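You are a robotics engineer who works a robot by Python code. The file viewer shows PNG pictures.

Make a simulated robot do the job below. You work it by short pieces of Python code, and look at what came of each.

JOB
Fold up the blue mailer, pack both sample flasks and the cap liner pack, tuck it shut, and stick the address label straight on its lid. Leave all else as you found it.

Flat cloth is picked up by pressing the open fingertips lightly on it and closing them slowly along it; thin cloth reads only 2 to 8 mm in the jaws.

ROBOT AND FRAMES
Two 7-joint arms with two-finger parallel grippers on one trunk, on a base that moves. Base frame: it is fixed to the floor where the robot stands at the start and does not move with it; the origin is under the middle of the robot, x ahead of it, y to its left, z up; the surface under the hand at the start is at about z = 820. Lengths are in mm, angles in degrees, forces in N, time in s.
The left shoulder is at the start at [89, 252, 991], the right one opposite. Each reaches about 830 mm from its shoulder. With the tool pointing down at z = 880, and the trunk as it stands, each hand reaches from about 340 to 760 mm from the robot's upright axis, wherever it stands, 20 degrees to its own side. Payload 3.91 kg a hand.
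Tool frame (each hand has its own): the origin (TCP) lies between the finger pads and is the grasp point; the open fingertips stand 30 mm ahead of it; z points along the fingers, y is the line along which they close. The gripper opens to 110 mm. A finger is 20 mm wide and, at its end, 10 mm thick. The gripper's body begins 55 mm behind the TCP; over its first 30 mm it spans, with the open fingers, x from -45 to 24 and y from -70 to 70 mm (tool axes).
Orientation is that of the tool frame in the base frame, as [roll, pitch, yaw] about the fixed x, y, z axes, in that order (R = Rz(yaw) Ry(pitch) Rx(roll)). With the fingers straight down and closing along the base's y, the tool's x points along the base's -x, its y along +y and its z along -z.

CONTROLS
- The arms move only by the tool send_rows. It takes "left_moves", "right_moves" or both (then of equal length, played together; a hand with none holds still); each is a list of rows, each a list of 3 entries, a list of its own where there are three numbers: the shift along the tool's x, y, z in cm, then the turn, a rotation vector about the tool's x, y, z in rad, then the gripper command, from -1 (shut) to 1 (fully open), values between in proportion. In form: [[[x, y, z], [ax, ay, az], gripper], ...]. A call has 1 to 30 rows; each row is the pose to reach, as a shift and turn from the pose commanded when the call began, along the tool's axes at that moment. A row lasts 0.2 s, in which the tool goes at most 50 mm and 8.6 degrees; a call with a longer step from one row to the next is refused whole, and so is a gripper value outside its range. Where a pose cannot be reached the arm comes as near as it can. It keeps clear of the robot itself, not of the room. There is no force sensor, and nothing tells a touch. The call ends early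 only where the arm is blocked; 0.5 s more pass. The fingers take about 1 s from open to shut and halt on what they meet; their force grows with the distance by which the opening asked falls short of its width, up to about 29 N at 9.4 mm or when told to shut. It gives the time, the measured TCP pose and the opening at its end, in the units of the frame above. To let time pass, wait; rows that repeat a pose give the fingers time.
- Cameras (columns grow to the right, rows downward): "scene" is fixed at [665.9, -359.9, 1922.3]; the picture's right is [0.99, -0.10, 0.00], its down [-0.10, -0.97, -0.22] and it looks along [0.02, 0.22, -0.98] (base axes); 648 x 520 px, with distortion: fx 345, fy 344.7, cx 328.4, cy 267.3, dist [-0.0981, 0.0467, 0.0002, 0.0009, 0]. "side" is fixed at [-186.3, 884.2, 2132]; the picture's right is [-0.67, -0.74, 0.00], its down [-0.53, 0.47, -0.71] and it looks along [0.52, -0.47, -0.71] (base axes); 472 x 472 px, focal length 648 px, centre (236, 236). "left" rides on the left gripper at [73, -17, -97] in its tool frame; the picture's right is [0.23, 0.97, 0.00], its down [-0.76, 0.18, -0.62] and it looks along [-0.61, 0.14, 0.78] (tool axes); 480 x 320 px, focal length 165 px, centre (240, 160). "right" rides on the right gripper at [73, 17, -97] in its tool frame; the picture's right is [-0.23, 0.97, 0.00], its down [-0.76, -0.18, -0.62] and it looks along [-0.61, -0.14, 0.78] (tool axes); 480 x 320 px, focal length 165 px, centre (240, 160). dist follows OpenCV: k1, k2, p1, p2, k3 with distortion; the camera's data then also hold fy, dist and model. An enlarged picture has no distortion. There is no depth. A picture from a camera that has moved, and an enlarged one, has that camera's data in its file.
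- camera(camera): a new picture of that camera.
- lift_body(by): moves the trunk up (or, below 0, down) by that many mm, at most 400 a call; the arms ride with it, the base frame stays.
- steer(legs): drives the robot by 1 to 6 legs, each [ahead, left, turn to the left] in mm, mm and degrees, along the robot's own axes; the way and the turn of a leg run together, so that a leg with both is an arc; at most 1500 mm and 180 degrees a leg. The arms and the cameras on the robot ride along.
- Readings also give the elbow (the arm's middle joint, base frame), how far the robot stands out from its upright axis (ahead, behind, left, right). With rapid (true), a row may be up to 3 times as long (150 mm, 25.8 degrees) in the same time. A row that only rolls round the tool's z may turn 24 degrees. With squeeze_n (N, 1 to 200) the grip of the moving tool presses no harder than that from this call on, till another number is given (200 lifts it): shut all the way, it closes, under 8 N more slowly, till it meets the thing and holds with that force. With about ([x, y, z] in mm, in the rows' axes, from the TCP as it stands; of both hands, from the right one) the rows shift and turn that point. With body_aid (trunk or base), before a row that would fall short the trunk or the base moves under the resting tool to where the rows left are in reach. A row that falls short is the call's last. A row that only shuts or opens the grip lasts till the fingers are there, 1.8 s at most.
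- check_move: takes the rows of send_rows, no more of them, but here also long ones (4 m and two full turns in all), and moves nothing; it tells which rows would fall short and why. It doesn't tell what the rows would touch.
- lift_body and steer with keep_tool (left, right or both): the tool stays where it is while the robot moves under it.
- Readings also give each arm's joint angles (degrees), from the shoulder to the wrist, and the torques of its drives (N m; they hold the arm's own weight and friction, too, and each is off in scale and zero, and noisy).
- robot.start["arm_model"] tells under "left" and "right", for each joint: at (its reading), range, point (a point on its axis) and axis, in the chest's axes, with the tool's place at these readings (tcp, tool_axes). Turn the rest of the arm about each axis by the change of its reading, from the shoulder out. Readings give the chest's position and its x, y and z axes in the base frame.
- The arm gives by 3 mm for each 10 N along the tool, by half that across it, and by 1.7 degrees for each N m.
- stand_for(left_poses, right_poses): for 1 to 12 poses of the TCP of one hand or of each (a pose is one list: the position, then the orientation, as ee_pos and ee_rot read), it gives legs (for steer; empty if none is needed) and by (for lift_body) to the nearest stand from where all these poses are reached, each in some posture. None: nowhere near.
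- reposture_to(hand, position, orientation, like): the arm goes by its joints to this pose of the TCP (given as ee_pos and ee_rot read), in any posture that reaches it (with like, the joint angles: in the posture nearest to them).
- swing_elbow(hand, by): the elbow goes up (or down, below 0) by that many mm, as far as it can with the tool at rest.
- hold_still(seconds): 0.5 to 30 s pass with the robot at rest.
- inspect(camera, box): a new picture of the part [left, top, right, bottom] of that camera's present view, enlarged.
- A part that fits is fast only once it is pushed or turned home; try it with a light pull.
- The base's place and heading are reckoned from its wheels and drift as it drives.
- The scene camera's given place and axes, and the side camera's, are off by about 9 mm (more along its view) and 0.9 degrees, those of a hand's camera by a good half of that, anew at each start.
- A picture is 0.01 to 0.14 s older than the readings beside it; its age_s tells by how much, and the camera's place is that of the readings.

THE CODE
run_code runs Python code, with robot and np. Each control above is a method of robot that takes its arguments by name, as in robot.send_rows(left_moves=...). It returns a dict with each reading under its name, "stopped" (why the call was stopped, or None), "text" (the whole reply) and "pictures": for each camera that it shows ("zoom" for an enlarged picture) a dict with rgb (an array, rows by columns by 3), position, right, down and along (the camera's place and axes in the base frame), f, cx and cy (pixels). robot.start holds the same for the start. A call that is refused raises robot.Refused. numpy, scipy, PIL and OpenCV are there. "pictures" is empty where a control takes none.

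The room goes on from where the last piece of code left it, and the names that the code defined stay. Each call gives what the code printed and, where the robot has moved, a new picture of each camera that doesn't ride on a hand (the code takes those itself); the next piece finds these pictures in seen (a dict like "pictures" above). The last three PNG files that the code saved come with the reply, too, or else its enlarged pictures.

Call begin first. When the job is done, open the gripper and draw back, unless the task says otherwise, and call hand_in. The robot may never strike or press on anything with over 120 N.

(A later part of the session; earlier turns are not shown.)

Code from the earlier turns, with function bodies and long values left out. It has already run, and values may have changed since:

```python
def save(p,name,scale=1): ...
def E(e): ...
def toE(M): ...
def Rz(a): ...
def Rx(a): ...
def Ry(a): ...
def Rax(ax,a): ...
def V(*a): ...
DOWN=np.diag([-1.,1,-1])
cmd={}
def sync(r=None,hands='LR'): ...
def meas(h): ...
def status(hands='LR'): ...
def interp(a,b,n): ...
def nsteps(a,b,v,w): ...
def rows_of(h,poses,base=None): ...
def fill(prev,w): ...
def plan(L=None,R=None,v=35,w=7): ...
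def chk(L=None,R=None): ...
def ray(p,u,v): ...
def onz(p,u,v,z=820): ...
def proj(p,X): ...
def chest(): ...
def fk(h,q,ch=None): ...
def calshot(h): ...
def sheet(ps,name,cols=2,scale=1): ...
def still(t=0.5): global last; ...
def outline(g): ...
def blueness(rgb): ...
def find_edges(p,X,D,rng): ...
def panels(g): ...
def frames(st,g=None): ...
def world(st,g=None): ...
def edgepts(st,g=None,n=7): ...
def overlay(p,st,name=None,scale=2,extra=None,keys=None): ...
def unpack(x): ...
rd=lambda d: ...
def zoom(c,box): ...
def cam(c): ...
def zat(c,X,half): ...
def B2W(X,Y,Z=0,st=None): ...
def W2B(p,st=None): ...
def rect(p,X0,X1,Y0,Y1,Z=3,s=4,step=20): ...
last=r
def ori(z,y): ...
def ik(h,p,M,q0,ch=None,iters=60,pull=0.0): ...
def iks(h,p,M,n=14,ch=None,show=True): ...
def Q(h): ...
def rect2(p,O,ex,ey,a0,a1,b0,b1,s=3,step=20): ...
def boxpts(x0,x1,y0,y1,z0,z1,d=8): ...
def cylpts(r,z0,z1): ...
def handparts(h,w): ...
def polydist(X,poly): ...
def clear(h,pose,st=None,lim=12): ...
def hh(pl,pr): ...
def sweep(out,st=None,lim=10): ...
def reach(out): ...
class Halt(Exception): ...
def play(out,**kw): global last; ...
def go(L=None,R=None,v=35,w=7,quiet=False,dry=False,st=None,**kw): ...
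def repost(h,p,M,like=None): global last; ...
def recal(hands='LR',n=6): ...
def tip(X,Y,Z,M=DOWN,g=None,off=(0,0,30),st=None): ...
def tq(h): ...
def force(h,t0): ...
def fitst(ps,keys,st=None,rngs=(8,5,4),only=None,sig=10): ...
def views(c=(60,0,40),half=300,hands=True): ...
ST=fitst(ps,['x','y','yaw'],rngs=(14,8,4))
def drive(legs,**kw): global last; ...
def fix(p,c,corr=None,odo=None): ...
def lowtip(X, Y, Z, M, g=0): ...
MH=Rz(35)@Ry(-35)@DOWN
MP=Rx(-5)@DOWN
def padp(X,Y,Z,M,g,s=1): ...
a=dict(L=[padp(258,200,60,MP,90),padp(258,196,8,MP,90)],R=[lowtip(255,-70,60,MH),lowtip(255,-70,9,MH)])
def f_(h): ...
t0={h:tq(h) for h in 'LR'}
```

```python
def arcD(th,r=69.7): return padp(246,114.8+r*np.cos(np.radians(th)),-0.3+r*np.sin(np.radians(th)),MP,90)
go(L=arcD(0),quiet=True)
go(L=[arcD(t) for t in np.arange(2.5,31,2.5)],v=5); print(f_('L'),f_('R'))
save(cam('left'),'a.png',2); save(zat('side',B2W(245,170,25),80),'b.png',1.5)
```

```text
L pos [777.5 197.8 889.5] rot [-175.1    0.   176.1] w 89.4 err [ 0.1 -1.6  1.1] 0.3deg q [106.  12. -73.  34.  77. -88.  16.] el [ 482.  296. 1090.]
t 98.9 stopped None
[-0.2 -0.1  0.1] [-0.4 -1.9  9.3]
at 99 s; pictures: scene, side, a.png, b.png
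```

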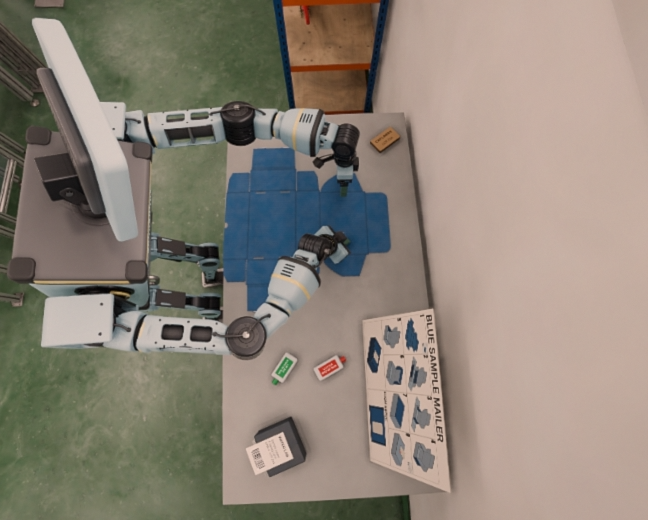

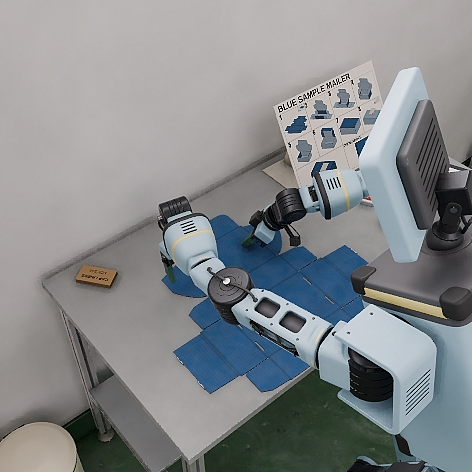

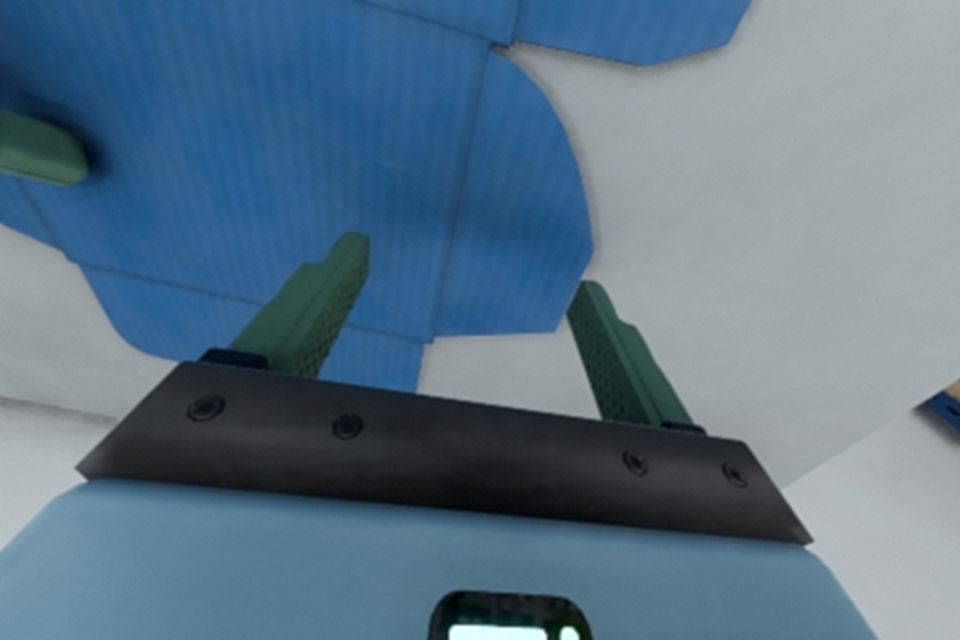

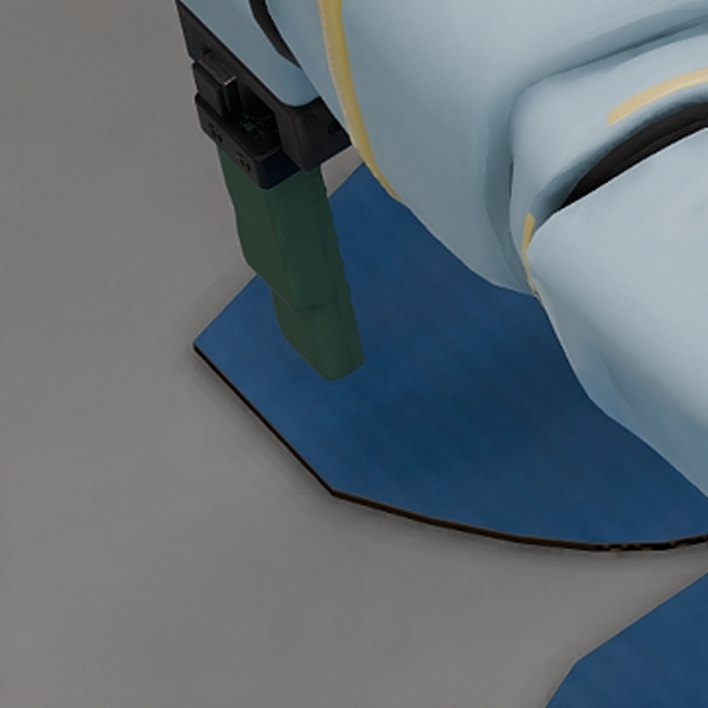

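```python
ps=views(); s=fitst(ps,['x','y','yaw','DL']); ST.update({k:s[k] for k in('x','y','yaw')})
MP=Rx(-3)@DOWN
go(L=[padp(246,196,34,MP,90),padp(246,194,2,MP,90),padp(246,192,-0.8,MP,90)],R=(cmd['R'][0]-V(0,0,2),),quiet=True); print(f_('L'),f_('R'))
go(L=padp(246,182.5,-0.8,MP,90),v=3,quiet=True); print(f_('L'),f_('R'),meas('L')[0]-cmd['L'][0],last['left_grip_width'])
ims=[zat('side',B2W(245,188,8),30)]
for Z in (2,5,9):
    go(L=padp(246,182.5-Z*Z/140,Z,MP,90),quiet=True); print(Z,f_('L'),f_('R'),meas('L')[0]-cmd['L'][0],last['left_grip_width'])
    ims.append(zat('side',B2W(245,188,8),30))
sheet(ims,'a.png')
```

```text
[120, 106, 37, 46] med 0.48 {'x': 522.2, 'y': 83.4, 'yaw': -4.1, 'DL': 0.8}
[-0.3  0.6  2.2] [-2.1 -2.9 13.8]
[-0.8  7.8  0.6] [-0.2 -2.8 11.9] [-0.2  4.8  1.2] 90.9
2 [ 1.1  7.4 -0.6] [-1.7 -3.5 13.2] [-0.2  3.3 -0.2] 91.4
5 [ 0.9  8.2 -0.4] [-0.6 -3.  12.2] [-0.4  5.2 -1.3] 91.1
9 [ 1.6  8.4 -0.3] [-1.7 -3.8 13.1] [ 0.8  3.3 -0. ] 91.1
at 103 s; pictures: scene, side, a.png
```

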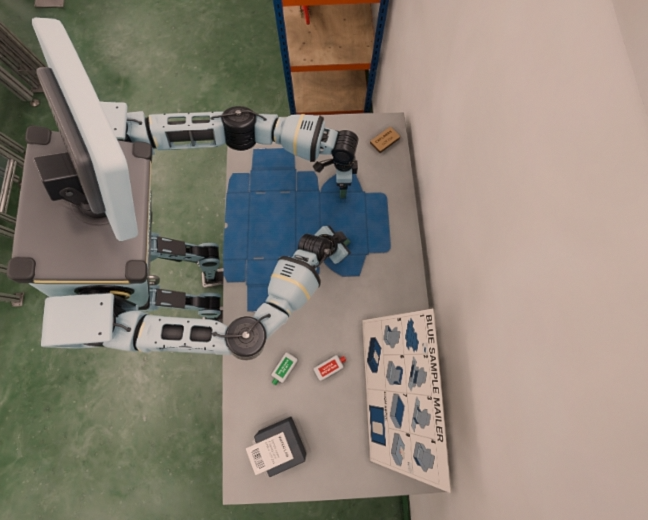

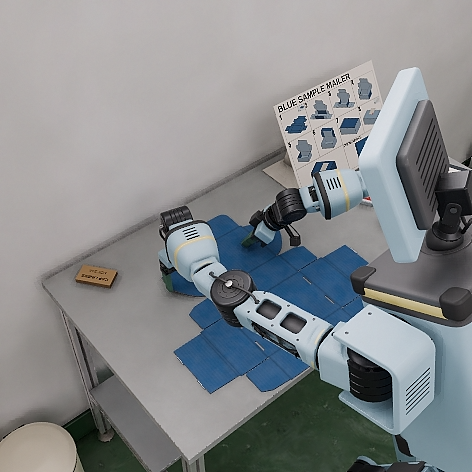

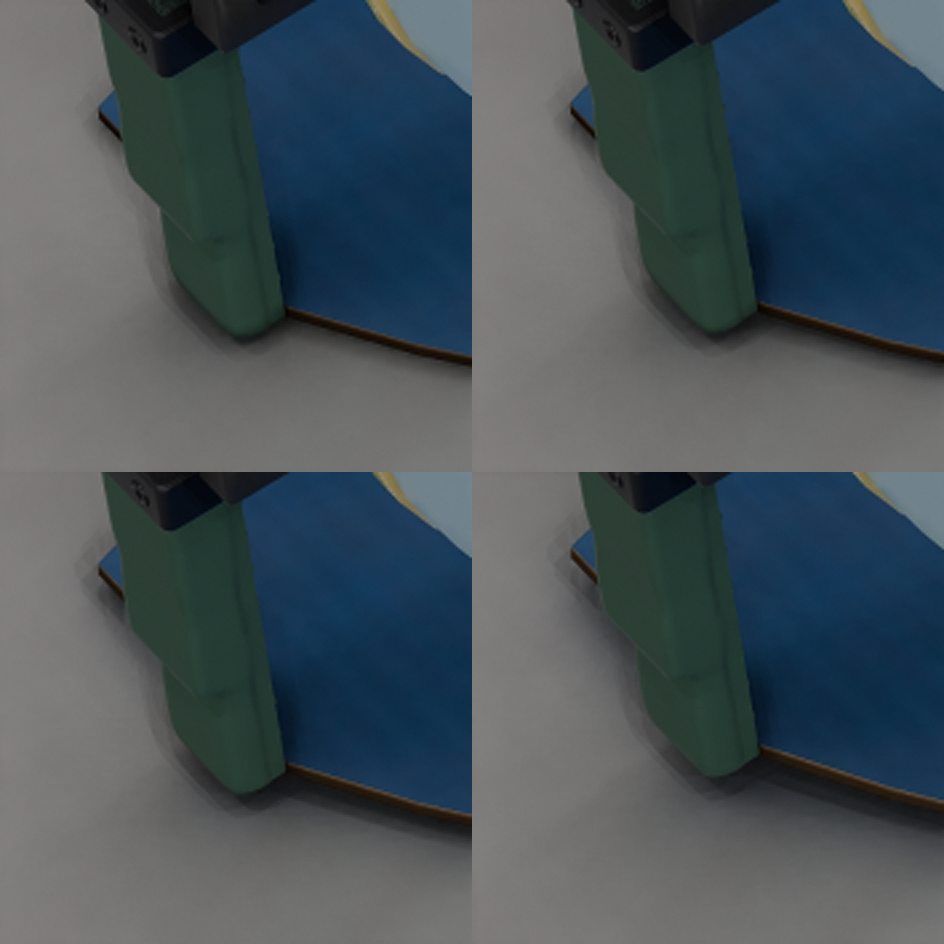

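```python
def arcD(th,r=67.5): return padp(246,114.8+r*np.cos(np.radians(th)),-0.8+r*np.sin(np.radians(th)),MP,90)
ims=[]
for a,b in((10,20),(25,35),(40,50)):
    go(L=[arcD(t) for t in np.arange(a,b+1,5)],v=8,quiet=True); print(b,f_('L'),f_('R'),last['left_grip_width'])
    ims.append(zat('side',B2W(245,170,30),60))
ims.append(cam('left')); sheet(ims,'a.png')
```

```text
20 [1.7 9.1 0.3] [-0.  -3.6 12.1] 91.2
35 [1.  9.2 2.9] [-0.4 -3.6 12.3] 91.1
50 [0.2 7.8 4.8] [ 0.7 -2.9 11.5] 91.2
at 105 s; pictures: scene, side, a.png
```

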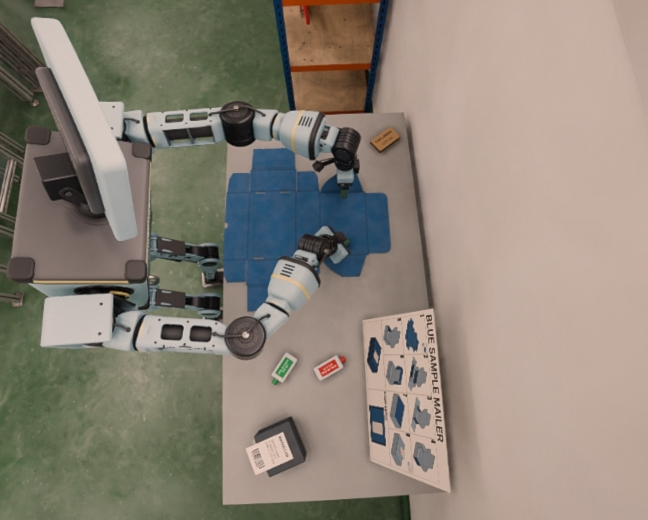

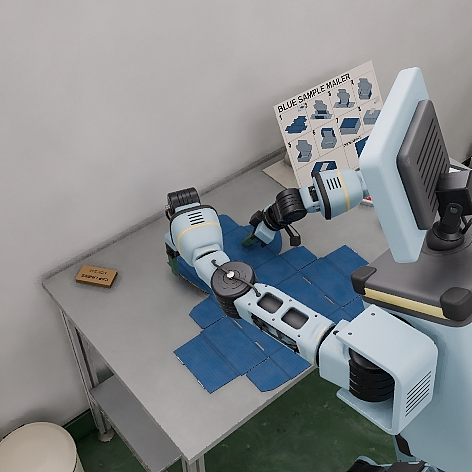

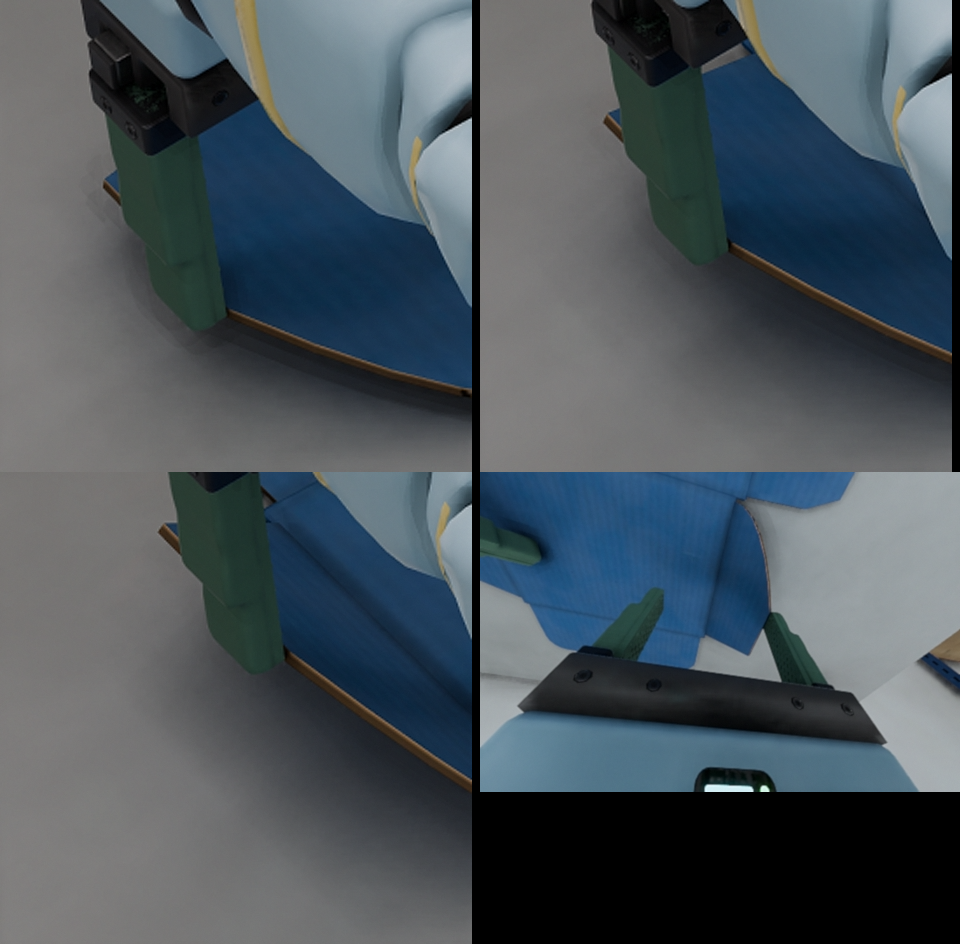

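```python
go(L=[padp(246,150,53,MP,90),padp(246,141,54,MP,90)],v=8,quiet=True); print(f_('L'),f_('R'),last['left_grip_width'])
ims=[overlay(cam('left'),dict(ST,DL=70),keys=['DL','LID'])]
go(L=[padp(246,165,50,MP,90),padp(246,200,50,MP,90)],v=12,quiet=True); still(1)
ps=views((245,150,30),120); s=fitst(ps,['x','y','yaw','DL'],dict(ST,DL=35),rngs=(25,12,6,4),sig=40)
ims+=[overlay(p,s,scale=1.4) for p in ps[:3]]; sheet(ims,'a.png',scale=.8)
```

```text
[-2.  12.9 18.1] [ 2.7 -2.3 10.6] 91.7
[21, 13, 41, 36] med 0.63 {'x': 520.8, 'y': 82.6, 'yaw': -4.0, 'DL': 36.0}
at 109 s; pictures: scene, side, a.png
```

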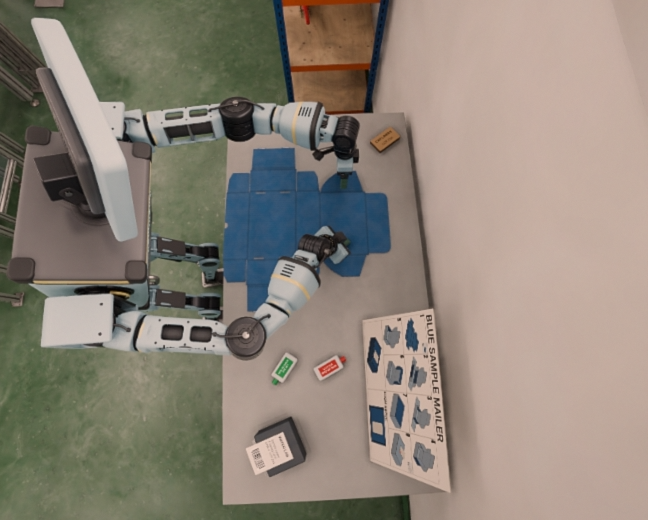

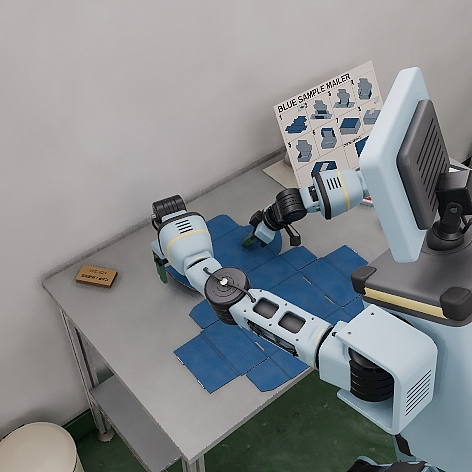

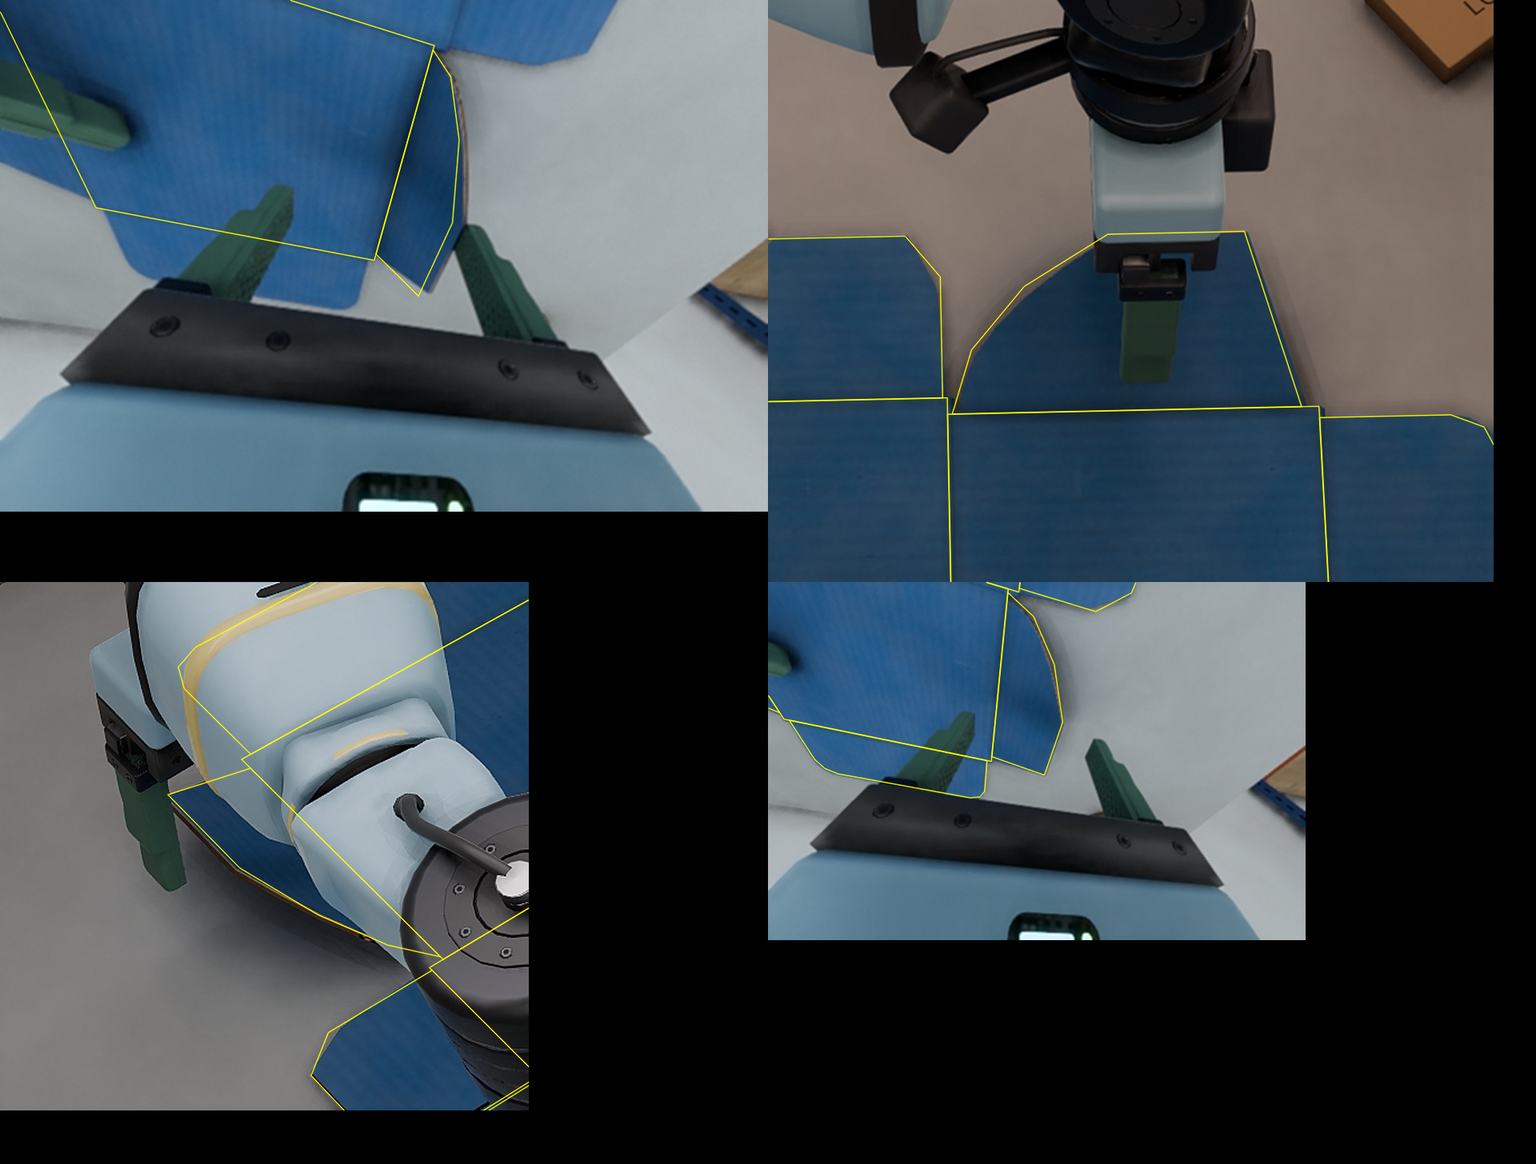

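```python
ST.update(x=521.3,y=82.8,yaw=-4.0,DL=36.)
def tilt(az,t,roll):
    # tool points down, tipped by t toward azimuth az (box frame), turned by roll about its own axis
    return Rz(az)@Ry(-t)@Rz(roll)@DOWN
def minclear(h,pose,sts,skip=()):
    m=(99,None)
    for s in sts:
        for k,d in clear(h,pose,s,40).items():
            if k[0][0]=='f' and k[1] in skip: continue
            if d<m[0]: m=(round(float(d)),k)
    return m
sts=[dict(ST,B=b) for b in (100,115,128)]
for az,t,roll in [(30,50,90),(30,50,-90),(45,50,-90),(45,45,-45),(45,45,0),(60,45,-60),(60,50,-60),(40,55,-60),(40,55,-90),(40,55,180)]:
    ps_=lowtip(20,-20,3,tilt(az,t,roll)); q,e=ik('R',ps_[0],ps_[1],Q('R'),pull=.2)
    print(az,t,roll,minclear('R',ps_,sts,('base','table','SR')),q.round(0),round(e,3))
def onpanel(k,p,M,g,st):
    T,_=frames(st); R_,t=T[k]; return (R_@np.array(p,float)+t,R_@M,g)
for sg in (1,-1):
  for ang in (0,25):
    Mg=ori([np.sin(np.radians(ang)),-np.cos(np.radians(ang)),0],[0,0,sg]); q=Q('L'); print(sg,ang)
    for b in (0,30,60,90,125):
        s=dict(ST,B=b); p=onpanel('DL',(255,172,-1.5),Mg,12,s); q,e=ik('L',p[0],p[1],q,pull=.2)
        print(b,q.round(0),round(e,3),minclear('L',p,[s],('DL',)),fk('L',q)[2][3].round(0))
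```

```text
30 50 90 (-1, ('body', 'LID')) [ 86.  16. -95. 119.   9. -82. -10.] 0.0
30 50 -90 (-1, ('body', 'LID')) [ 37.  -0. -50. 119. -13. -80. 113.] 0.0
45 50 -90 (-1, ('body', 'LID')) [ 45.  11. -52. 120.   8. -75. 110.] 0.0
45 45 -45 (-1, ('wrist', 'DR')) [ 73.  21. -76. 119.  19. -74.  93.] 0.0
45 45 0 (-1, ('body', 'LID')) [ 83.  22. -86. 119.  21. -70.  58.] 0.0
60 45 -60 (-1, ('wrist', 'DR')) [ 74.  25. -74. 117.  33. -63.  90.] 0.0
60 50 -60 (-1, ('wrist', 'LID')) [ 70.  26. -72. 119.  29. -58.  88.] 0.0
40 55 -60 (5, ('body', 'LID')) [ 53.  17. -64. 121.   0. -71.  98.] 0.0
40 55 -90 (-1, ('body', 'LID')) [ 38.   7. -49. 121.  -3. -70. 109.] 0.0
40 55 180 (-1, ('cam', 'LID')) [ 16. -21. -28. 121.  -6. -67. 158.] 0.0
1 0
0 [  90.   20.  -41.   30.   98.  -90. -165.] 0.448 (5, ('f-', 'table')) [ 448.  350. 1022.]
30 [  77.   28.  -23.   63.   91.  -81. -172.] 0.322 (27, ('f+', 'LID')) [400. 398. 973.]
60 [  55.   32.   -6.   97.   90.  -69. -172.] 0.5 (27, ('f+', 'LID')) [313. 427. 907.]
90 [  35.   14.   18.  116.   91.  -74. -172.] 1.011 (27, ('f+', 'LID')) [229. 342. 829.]
125 [  41.  -23.   56.  115.   94. -115. -172.] 1.768 (9, ('wrist', 'table')) [249. 145. 840.]
1 25
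0 [  77.   24.  -29.   50.   90.  -66. -172.] 0.096 (4, ('f-', 'table')) [408. 376. 966.]
30 [  60.   29.  -15.   81.   90.  -55. -172.] 0.279 (26, ('f-', 'LID')) [339. 405. 911.]
60 [  44.   13.   10.  100.   90.  -61. -172.] 0.75 (26, ('f-', 'LID')) [278. 334. 843.]
90 [  45.  -16.   41.  107.   93.  -95. -172.] 1.296 (26, ('f-', 'LID')) [276. 178. 840.]
125 [  73.   -9.   83.   41.  116. -115. -172.] 2.309 (-56, ('wrist', 'table')) [396. 229. 914.]
-1 0
0 [101.  11. -45.   2.  98. -94. -20.] 0.215 (5, ('f+', 'table')) [ 476.  297. 1074.]
30 [ 170.  -23.  -45.    2.   95. -115. -172.] 4.301 (27, ('f+', 'LID')) [ 311.  102. 1394.]
60 [ 170.  -23.  -58.    2.   80.  -88. -172.] 4.219 (27, ('f+', 'LID')) [ 315.   99. 1390.]
90 [ 170.  -23.  -37.    2.   99. -115. -172.] 4.062 (27, ('f+', 'LID')) [ 310.  106. 1397.]
125 [ 170.  -23.  -40.    2.   95. -115. -172.] 3.89 (-12, ('cam', 'table')) [ 310.  104. 1396.]
-1 25
0 [ 78.  26. -33.  50.  94. -65.   2.] 0.0 (4, ('f+', 'table')) [408. 381. 971.]
30 [ 60.  30. -16.  81.  91. -54.  -8.] 0.0 (26, ('f-', 'LID')) [339. 409. 914.]
60 [ 43.  21.   3. 100.  97. -53. -36.] 0.0 (26, ('f-', 'LID')) [269. 374. 853.]
90 [ 31.   8.  17. 107. 114. -66. -73.] 0.0 (26, ('f-', 'LID')) [209. 307. 817.]
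125 [  25.    3.   21.   98.  135.  -92. -115.] 0.0 (-56, ('wrist', 'table')) [173. 278. 809.]
at 109 s; pictures: none, as the robot has not moved
```

```python
for X,az,t,roll in [(-15,30,50,-60),(-15,30,50,-30),(-15,45,50,-45),(-15,30,55,-60),(-15,20,50,-90),(-15,45,55,-60),(-15,30,45,-30),(-25,30,50,-60)]:
    ps_=lowtip(X,-10,3,tilt(az,t,roll)); q,e=ik('R',ps_[0],ps_[1],Q('R'),pull=.2)
    print(X,az,t,roll,minclear('R',ps_,sts,('base','table','SR','F')),q.round(0),round(e,3),fk('R',q)[2][3].round(0))
def Bpt(b,r,n,Y):
    c,s=np.cos(np.radians(b)),np.sin(np.radians(b)); return (81.5+r*c-n*s,Y,3+r*s+n*c)
for roll in (90,-90,0):
  q=Q('L'); print(roll)
  for b,r,n,Y,az,t in [(0,140,11,146,-80,55),(15,140,0,130,-80,58),(30,135,-10,112,-80,65),(60,125,-13,100,-85,70),(90,120,-13,100,-95,65),(128,120,-13,100,-95,55)]:
    s=dict(ST,B=b); p=tip(*Bpt(b,r,n,Y),tilt(az,t,roll),0); q,e=ik('L',p[0],p[1],q,pull=.2)
    print(b,q.round(0),round(e,3),{'-'.join(k):round(v) for k,v in clear('L',p,s,10).items()},fk('L',q)[2][3].round(0))
```

```text
-15 30 50 -60 (16, ('body', 'F')) [ 46.   6. -64. 122. -12. -86. 100.] 0.0 [ 278. -262.  832.]
-15 30 50 -30 (20, ('cam', 'F')) [ 63.  12. -78. 122.  -3. -89.  89.] 0.0 [ 355. -293.  879.]
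-15 45 50 -45 (20, ('body', 'base')) [ 64.  19. -75. 124.   8. -75.  92.] 0.0 [ 357. -332.  889.]
-15 30 55 -60 (8, ('body', 'F')) [ 41.   7. -63. 123. -18. -80.  98.] 0.0 [ 250. -265.  822.]
-15 20 50 -90 (17, ('body', 'F')) [ 28.  -8. -53. 119. -31. -82. 118.] 0.0 [ 178. -181.  816.]
-15 45 55 -60 (8, ('body', 'F')) [ 51.  17. -66. 125.   1. -71.  97.] 0.0 [ 302. -325.  851.]
-15 30 45 -30 (27, ('body', 'LID')) [ 72.  12. -83. 121.   7. -92.  96.] 0.0 [ 392. -292.  912.]
-25 30 50 -60 (16, ('body', 'F')) [ 44.   6. -64. 123. -13. -87.  99.] 0.0 [ 267. -259.  827.]
90
0 [ 85.  25. -39.  38. 100. -83.   1.] 0.0 {'f+-table': 6, 'f+-DL': 5, 'f--DL': -1} [428. 375. 999.]
15 [ 82.  26. -36.  46. 101. -82.   7.] 0.0 {'f+-DL': 3, 'f--DL': -1} [419. 383. 989.]
30 [ 77.  27. -30.  54. 104. -82.  10.] 0.0 {'f+-LID': 0, 'f+-DL': 0, 'f--LID': -1, 'f--DL': -1, 'body-DL': 0} [403. 390. 969.]
60 [ 71.  32. -28.  69. 110. -84.  16.] 0.0 {'f+-LID': -1, 'f+-DL': -1, 'f--LID': -1, 'f--DL': -1, 'body-DL': -1} [376. 415. 956.]
90 [ 73.  40. -35.  81. 117. -87.  18.] 0.0 {'f+-LID': 0, 'f+-DL': 2, 'f--LID': 0, 'f--DL': 2} [362. 453. 976.]
128 [ 66.  53. -38. 103. 114. -79.  26.] 0.0 {'f+-LID': -1, 'f+-DL': 2, 'f--LID': 2, 'f--DL': 9} [309. 505. 991.]
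-90
0 [  83.   23.  -31.   38.   93.  -85. -172.] 0.114 {'f+-DL': -1, 'f--table': 6, 'f--DL': 5} [428. 368. 993.]
15 [  81.   24.  -29.   46.   95.  -85. -172.] 0.018 {'f+-DL': -1, 'f--DL': 3} [418. 375. 982.]
30 [  75.   24.  -23.   54.   97.  -85. -169.] 0.0 {'f+-LID': -1, 'f+-DL': -1, 'f--LID': 0, 'f--DL': 0, 'body-DL': 0} [403. 377. 960.]
60 [  69.   27.  -18.   69.  102.  -89. -163.] 0.0 {'f+-LID': -1, 'f+-DL': -1, 'f--LID': -1, 'f--DL': -1, 'body-DL': -1} [377. 394. 939.]
90 [  68.   34.  -23.   81.  108.  -94. -159.] 0.0 {'f+-LID': 0, 'f+-DL': 2, 'f--LID': 0, 'f--DL': 2, 'body-DL': 9} [362. 427. 950.]
128 [  60.   45.  -25.  103.  107.  -87. -151.] 0.0 {'f+-LID': 2, 'f+-DL': 9, 'f--LID': -1, 'f--DL': 2} [308. 480. 954.]
0
0 [ 85.  25. -39.  38. 100. -82. -89.] 0.0 {'f+-table': 6, 'f+-DL': -1, 'f--table': 6, 'f--DL': 0, 'cam-table': -1} [428. 375. 999.]
15 [ 82.  26. -36.  46. 100. -83. -83.] 0.0 {'f+-DL': -1, 'f--DL': -1} [419. 383. 989.]
30 [ 77.  27. -30.  54. 103. -82. -80.] 0.0 {'f+-LID': 0, 'f+-DL': -1, 'f--LID': -1, 'f--DL': -1, 'body-DL': -1} [403. 389. 969.]
60 [ 71.  32. -27.  69. 110. -84. -74.] 0.0 {'f+-LID': 1, 'f+-DL': 2, 'f--LID': -1, 'f--DL': -1, 'body-DL': -1} [376. 415. 955.]
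90 [ 73.  40. -35.  81. 116. -87. -72.] 0.0 {'f+-LID': 10, 'f--LID': 0, 'f--DL': 1, 'body-DL': -1} [361. 452. 976.]
128 [ 66.  52. -38. 103. 113. -79. -64.] 0.0 {'f+-LID': 5, 'f+-DL': 9, 'f--LID': -1, 'f--DL': 2} [309. 505. 990.]
at 109 s; pictures: none, as the robot has not moved
```

```python
MH=tilt(45,45,-35)
go(L=padp(246,215,110,MP,90),R=lowtip(255,-70,60,Rz(35)@Ry(-35)@DOWN),quiet=True)
ML=tilt(-82,60,90)
a=dict(L=[tip(215,215,70,ML,0),tip(218,200,13,ML,0)],R=[lowtip(-15,-10,60,MH),lowtip(-15,-10,10,MH)])
go(**a,dry=True); go(**a)
print(minclear('R',lowtip(-15,-10,3,MH),sts,('base','table','SR','F')))
```

```text
REACH: left hand would fall short: row 11 (row 11: the arm is stretched; short by 27.0 mm and 0.0 degrees; the last pose is in reach with the trunk moved by -150.0 mm; with body_aid the robot looks for a place from which the rows are in reach) [ 0  1  2  3  4  5  6  7  8  9 10]
n 11 clear: {'L-f+-table': (4, 10), 'L-body-table': (4, 10), 'R-f--table': (10, 10), 'R-f--base': (7, 10)}
REACH: left hand would fall short: row 11 (row 11: the arm is stretched; short by 27.0 mm and 0.0 degrees; the last pose is in reach with the trunk moved by -150.0 mm; with body_aid the robot looks for a place from which the rows are in reach) [ 0  1  2  3  4  5  6  7  8  9 10]
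Traceback (most recent call last):
  File "code32", line 6, in <module>
    go(**a,dry=True); go(**a)
                      ~~^^^^^
  File "code17", line 70, in go
    if not ok: raise Halt('reach')
               ^^^^^^^^^^^^^^^^^^^
Halt: reach
at 111 s; pictures: scene, side
```

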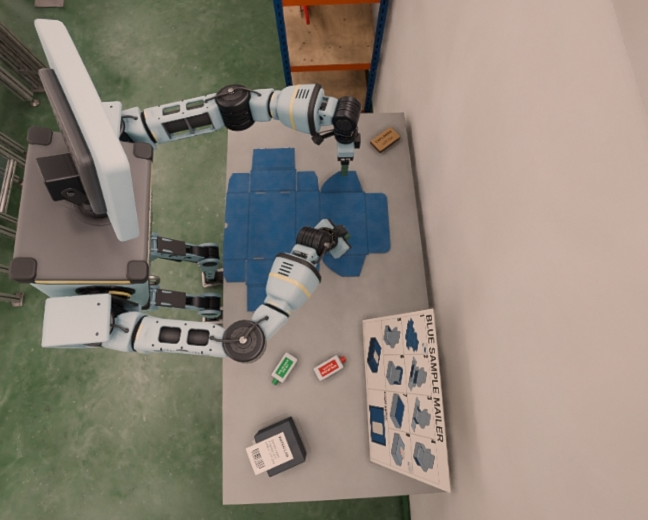

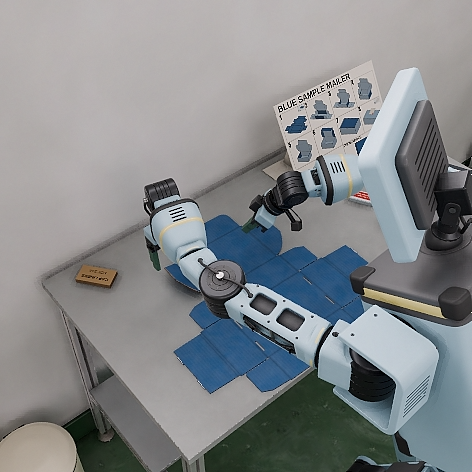

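```python
ML=tilt(-66,56,90)
a=dict(L=[tip(205,205,70,ML,0),tip(208,192,14,ML,0)],R=[lowtip(-15,-10,60,MH),lowtip(-15,-10,10,MH)])
go(**a,dry=True); go(**a); recal()
```

```text
n 11 clear: {'L-f+-table': (6, 10), 'R-f--table': (10, 10), 'R-f--base': (7, 10)}
L pos [735.2 283.8 850.7] rot [-124.3   -0.3 -159.8] w 0.2 err [ 1.5  0.6 -0.1] 0.5deg q [ 78.  41. -47.  60. 111. -65.  15.] el [377. 451. 988.]
R pos [490.   58.9 861.4] rot [150.3  35.6 176.2] w 0.0 err [ 0.4 -1.1  0.3] 0.3deg q [ 92.  19. -97. 124.  21. -74. 106.] el [ 450. -330. 1006.]
t 113.9 stopped None
recal L [ 0.5 -0.1  0.8] [0.2 0.4 0.1] [0.4 0.4 0.5]
recal R [ 0.2 -1.2  0.1] [-0.1 -0.2 -0.2] [0.6 0.3 0.8]
at 117 s; pictures: scene, side
```

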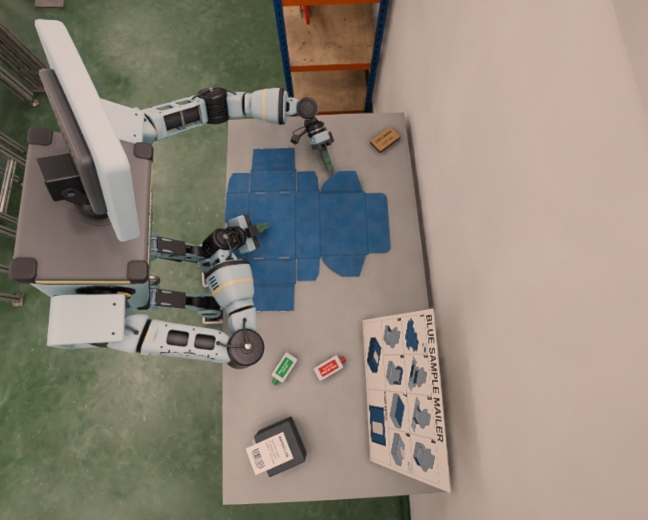

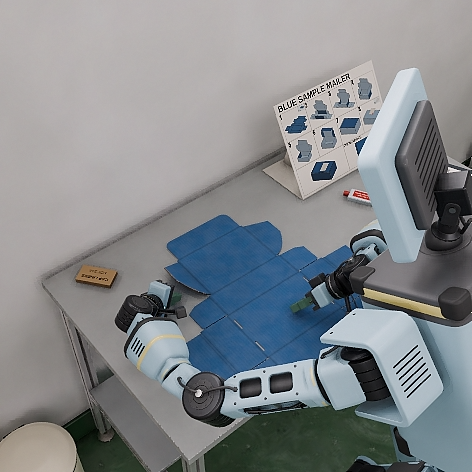

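```python
def arcB(b):
    az=np.interp(b,[0,15,45,90,135],[-68,-78,-90,-98,-100]); t=np.interp(b,[0,12,35,90,135],[57,66,74,66,55]); n=np.interp(b,[0,15],[10,6])
    return tip(*Bpt(b,140,n,146),tilt(az,t,90),0)
q=Q('L')
for b in (0,6,12,20,35,50,70,90,110,125,135):
    p=arcB(b); q,e=ik('L',p[0],p[1],q,pull=.1); print(b,q.round(0),round(e,3),{'-'.join(k):round(v) for k,v in clear('L',p,dict(ST,B=b),15).items()})
t0={h:tq(h) for h in 'LR'}
go(R=lowtip(-15,-10,-1,MH),v=4,quiet=True); print(f_('R'))
go(R=lowtip(-15,-10,-5,MH),v=4,quiet=True); print(f_('R'))
go(L=arcB(0),v=10); print(f_('L'))
go(L=[arcB(b) for b in range(5,36,5)],v=12); print(f_('L'),f_('R'))
ps=views((150,50,80),260); sheet([overlay(p,dict(ST,B=33),scale=1.2) for p in ps],'a.png')
```

```text
0 [ 75.  33. -39.  59. 102. -68.  17.] 0.0 {'f+-table': 5, 'f+-DL': 5, 'f--table': 13, 'f--DL': -1, 'body-table': 10}
6 [ 75.  30. -31.  53. 102. -75.  11.] 0.0 {'f+-DL': 6, 'f--DL': -1, 'body-table': 15}
12 [ 77.  27. -27.  47. 103. -82.   5.] 0.0 {'f+-DL': 7, 'f--DL': -1}
20 [ 79.  26. -26.  43. 105. -87.   2.] 0.0 {'f+-DL': 7, 'f--DL': -1}
35 [ 81.  27. -26.  42. 110. -94.   1.] 0.0 {'f+-DL': 5, 'f--DL': -1}
50 [ 81.  31. -31.  52. 115. -96.   5.] 0.0 {'f+-DL': 4, 'f--DL': -1}
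70 [ 78.  39. -33.  67. 120. -94.  12.] 0.0 {'f+-DL': 3, 'f--DL': -1}
90 [ 74.  46. -35.  80. 123. -92.  15.] 0.0 {'f+-DL': 3, 'f--DL': 0}
110 [ 68.  53. -34.  94. 123. -88.  17.] 0.0 {'f+-DL': 4, 'f--DL': 3}
125 [ 64.  58. -34. 101. 122. -85.  17.] 0.0 {'f+-DL': 5, 'f--DL': 5}
135 [ 61.  61. -34. 105. 120. -82.  17.] 0.0 {'f+-DL': 5, 'f--DL': 6}
[-0.3 -1.2  5. ]
[ 1.  -0.9  9.2]
L pos [742.5 237.3 850.4] rot [-123.1    0.2 -161.9] w 0.2 err [-2.2  0.4  1.1] 0.2deg q [ 79.  36. -50.  59. 111. -63.  16.] el [390. 432. 983.]
t 119.9 stopped None
[-1.1  3.  -1. ]
L pos [722.9 243.4 916.3] rot [-105.9    0.3 -179.8] w 0.2 err [-0.9 -0.4 -0.2] 0.4deg q [ 84.  31. -41.  42. 124. -89.  -2.] el [414. 403. 999.]
t 122.4 stopped None
[ 0.5  2.6 -1.5] [ 0.1 -1.9 10. ]
at 122 s; pictures: scene, side, a.png
```

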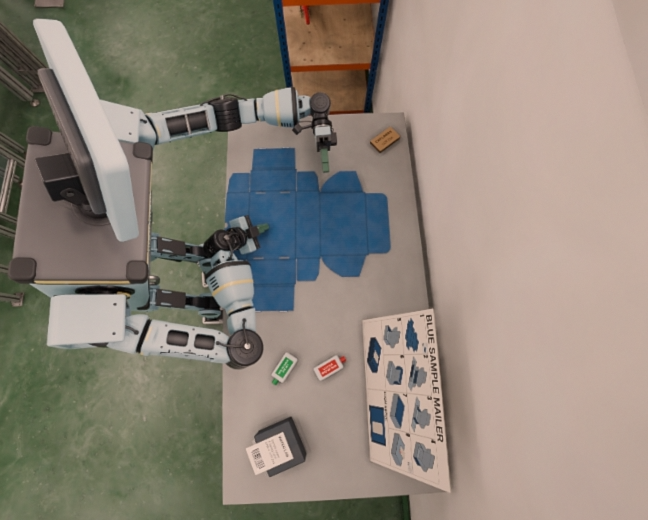

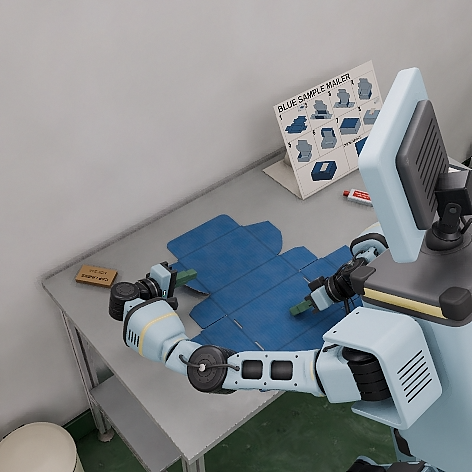

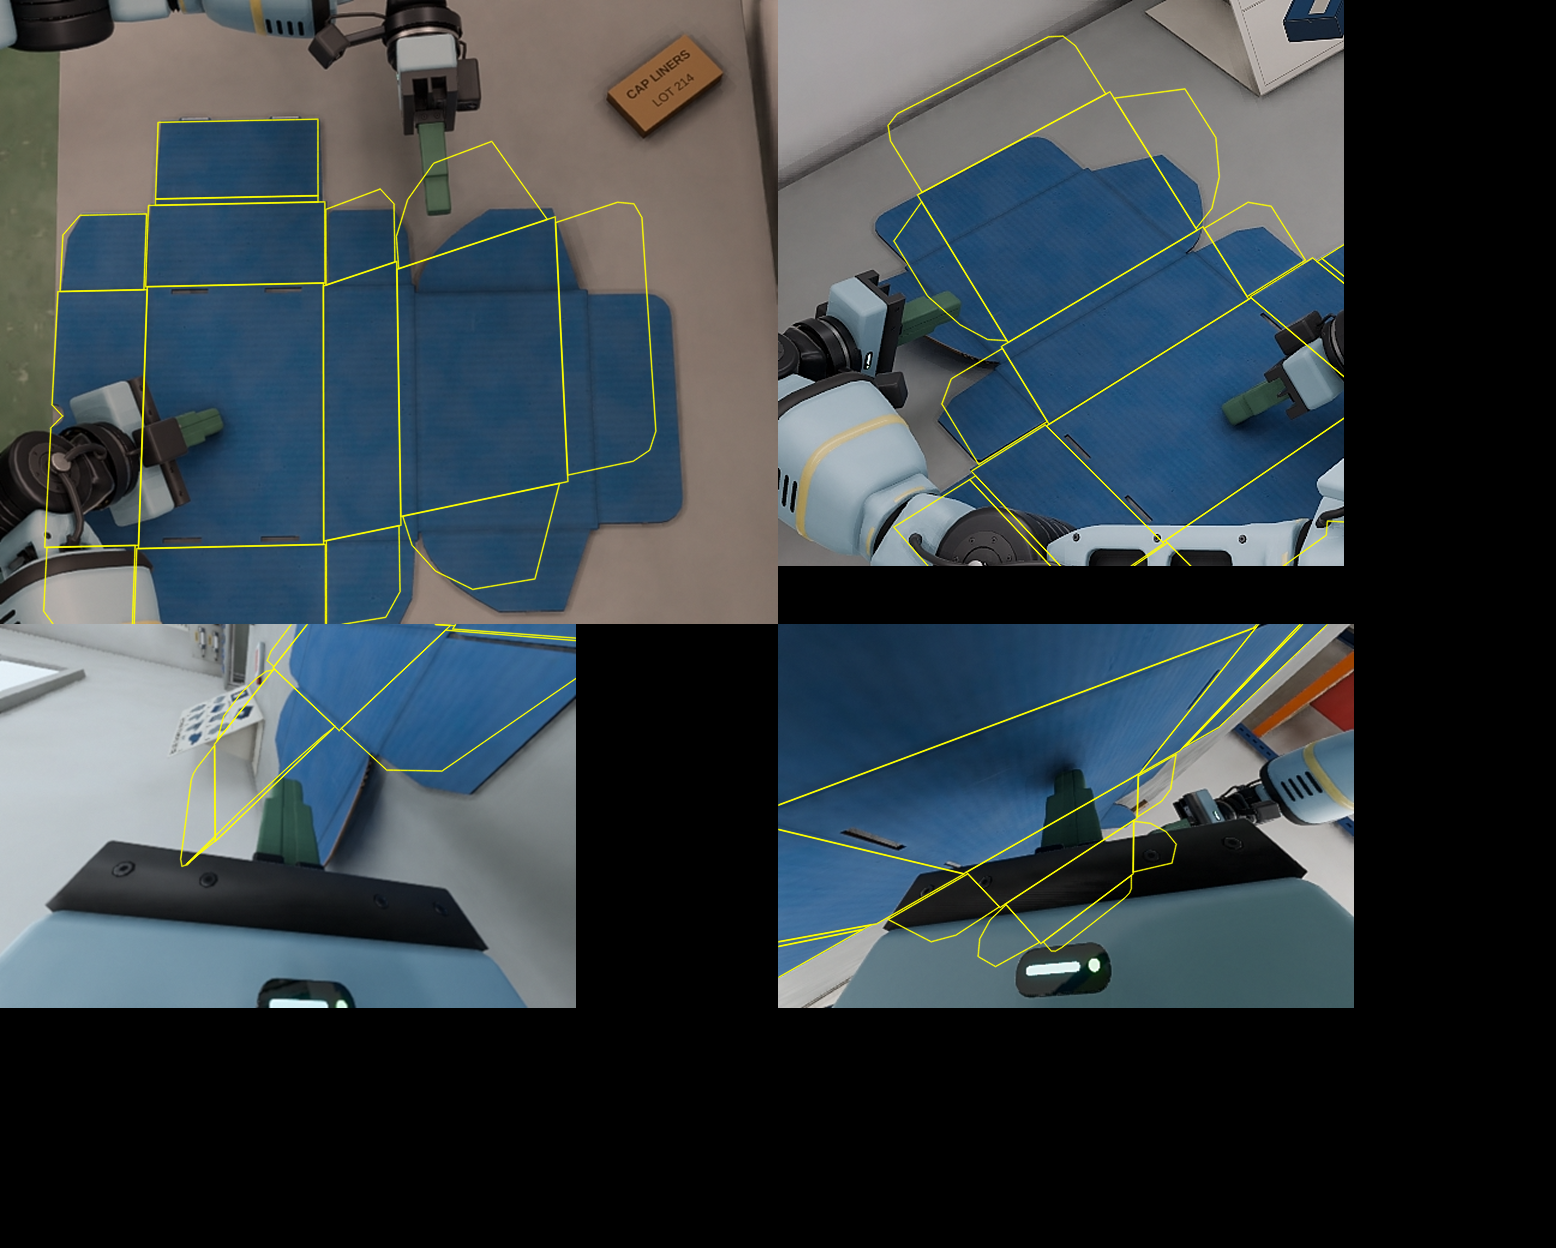

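```python
s=fitst(ps,['x','y','yaw','DL','B','LID'],rngs=(12,6,4),sig=20)
ST.update({k:s[k] for k in('x','y','yaw','DL')})
ML=tilt(-60,57,90)
a=dict(L=[tip(205,215,70,ML,0),tip(225,200,11,ML,0),tip(255,150,10,ML,0)])
go(**a,dry=True)
```

```text
[104, 69, 46, 45] med 0.41 {'x': 521.4, 'y': 83.1, 'yaw': -4.4, 'DL': 34.2, 'B': -1.3, 'LID': 2.1}
n 9 clear: {'L-f+-table': (2, 8), 'L-body-table': (7, 8), 'L-f--DL': (-1, 8), 'L-f+-DL': (6, 8)}
at 122 s; pictures: scene, side
```

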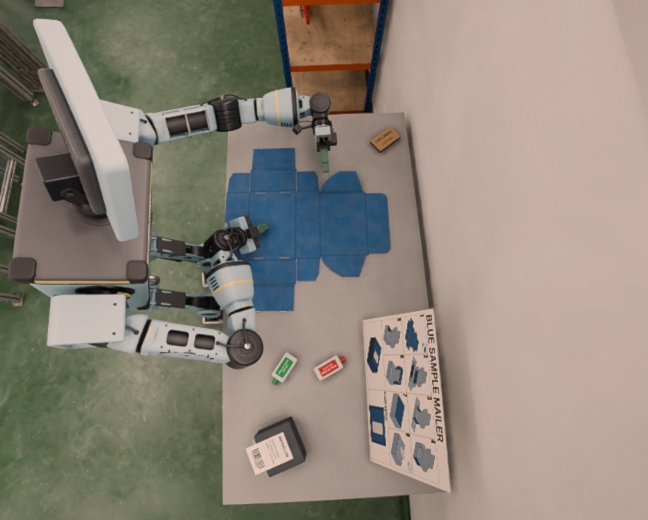

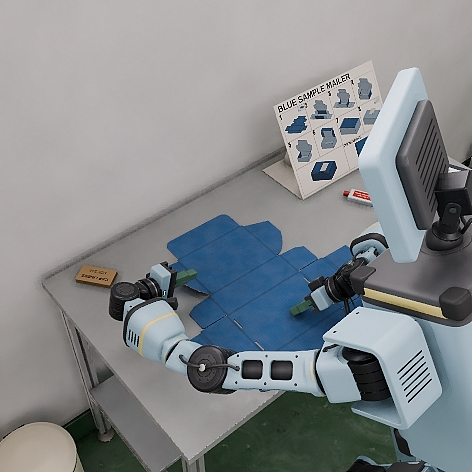

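```python
go(**a,v=20,quiet=True); t0['L']=tq('L')
ims=[]
for p in (tip(255,140,10,ML,0),tip(255,134,20,tilt(-62,62,90),0),tip(254,124,28,tilt(-64,68,90),0)):
    go(L=p,v=5,quiet=True); print(f_('L'),f_('R'))
    ims+=[cam('left')]
ps=views((150,50,40),260); s=fitst(ps,['DL','B','LID'],dict(ST,B=5,LID=5,DL=45),rngs=(20,12,6,4),sig=20)
sheet(ims,'a.png'); sheet([overlay(p,s,scale=1.2) for p in ps],'b.png')
```

```text
[-0.6  0.7 -1.2] [-0.1 -2.1 10.1]
[ 1.4  1.4 -1.6] [-0.5 -3.1 10.6]
[ 4.2  2.5 -0.9] [-1.8 -4.8 10.9]
[20, 21, 18, 31] med 0.97 {'DL': 59.3, 'B': 5.3, 'LID': 3.5}
at 128 s; pictures: scene, side, a.png, b.png
```

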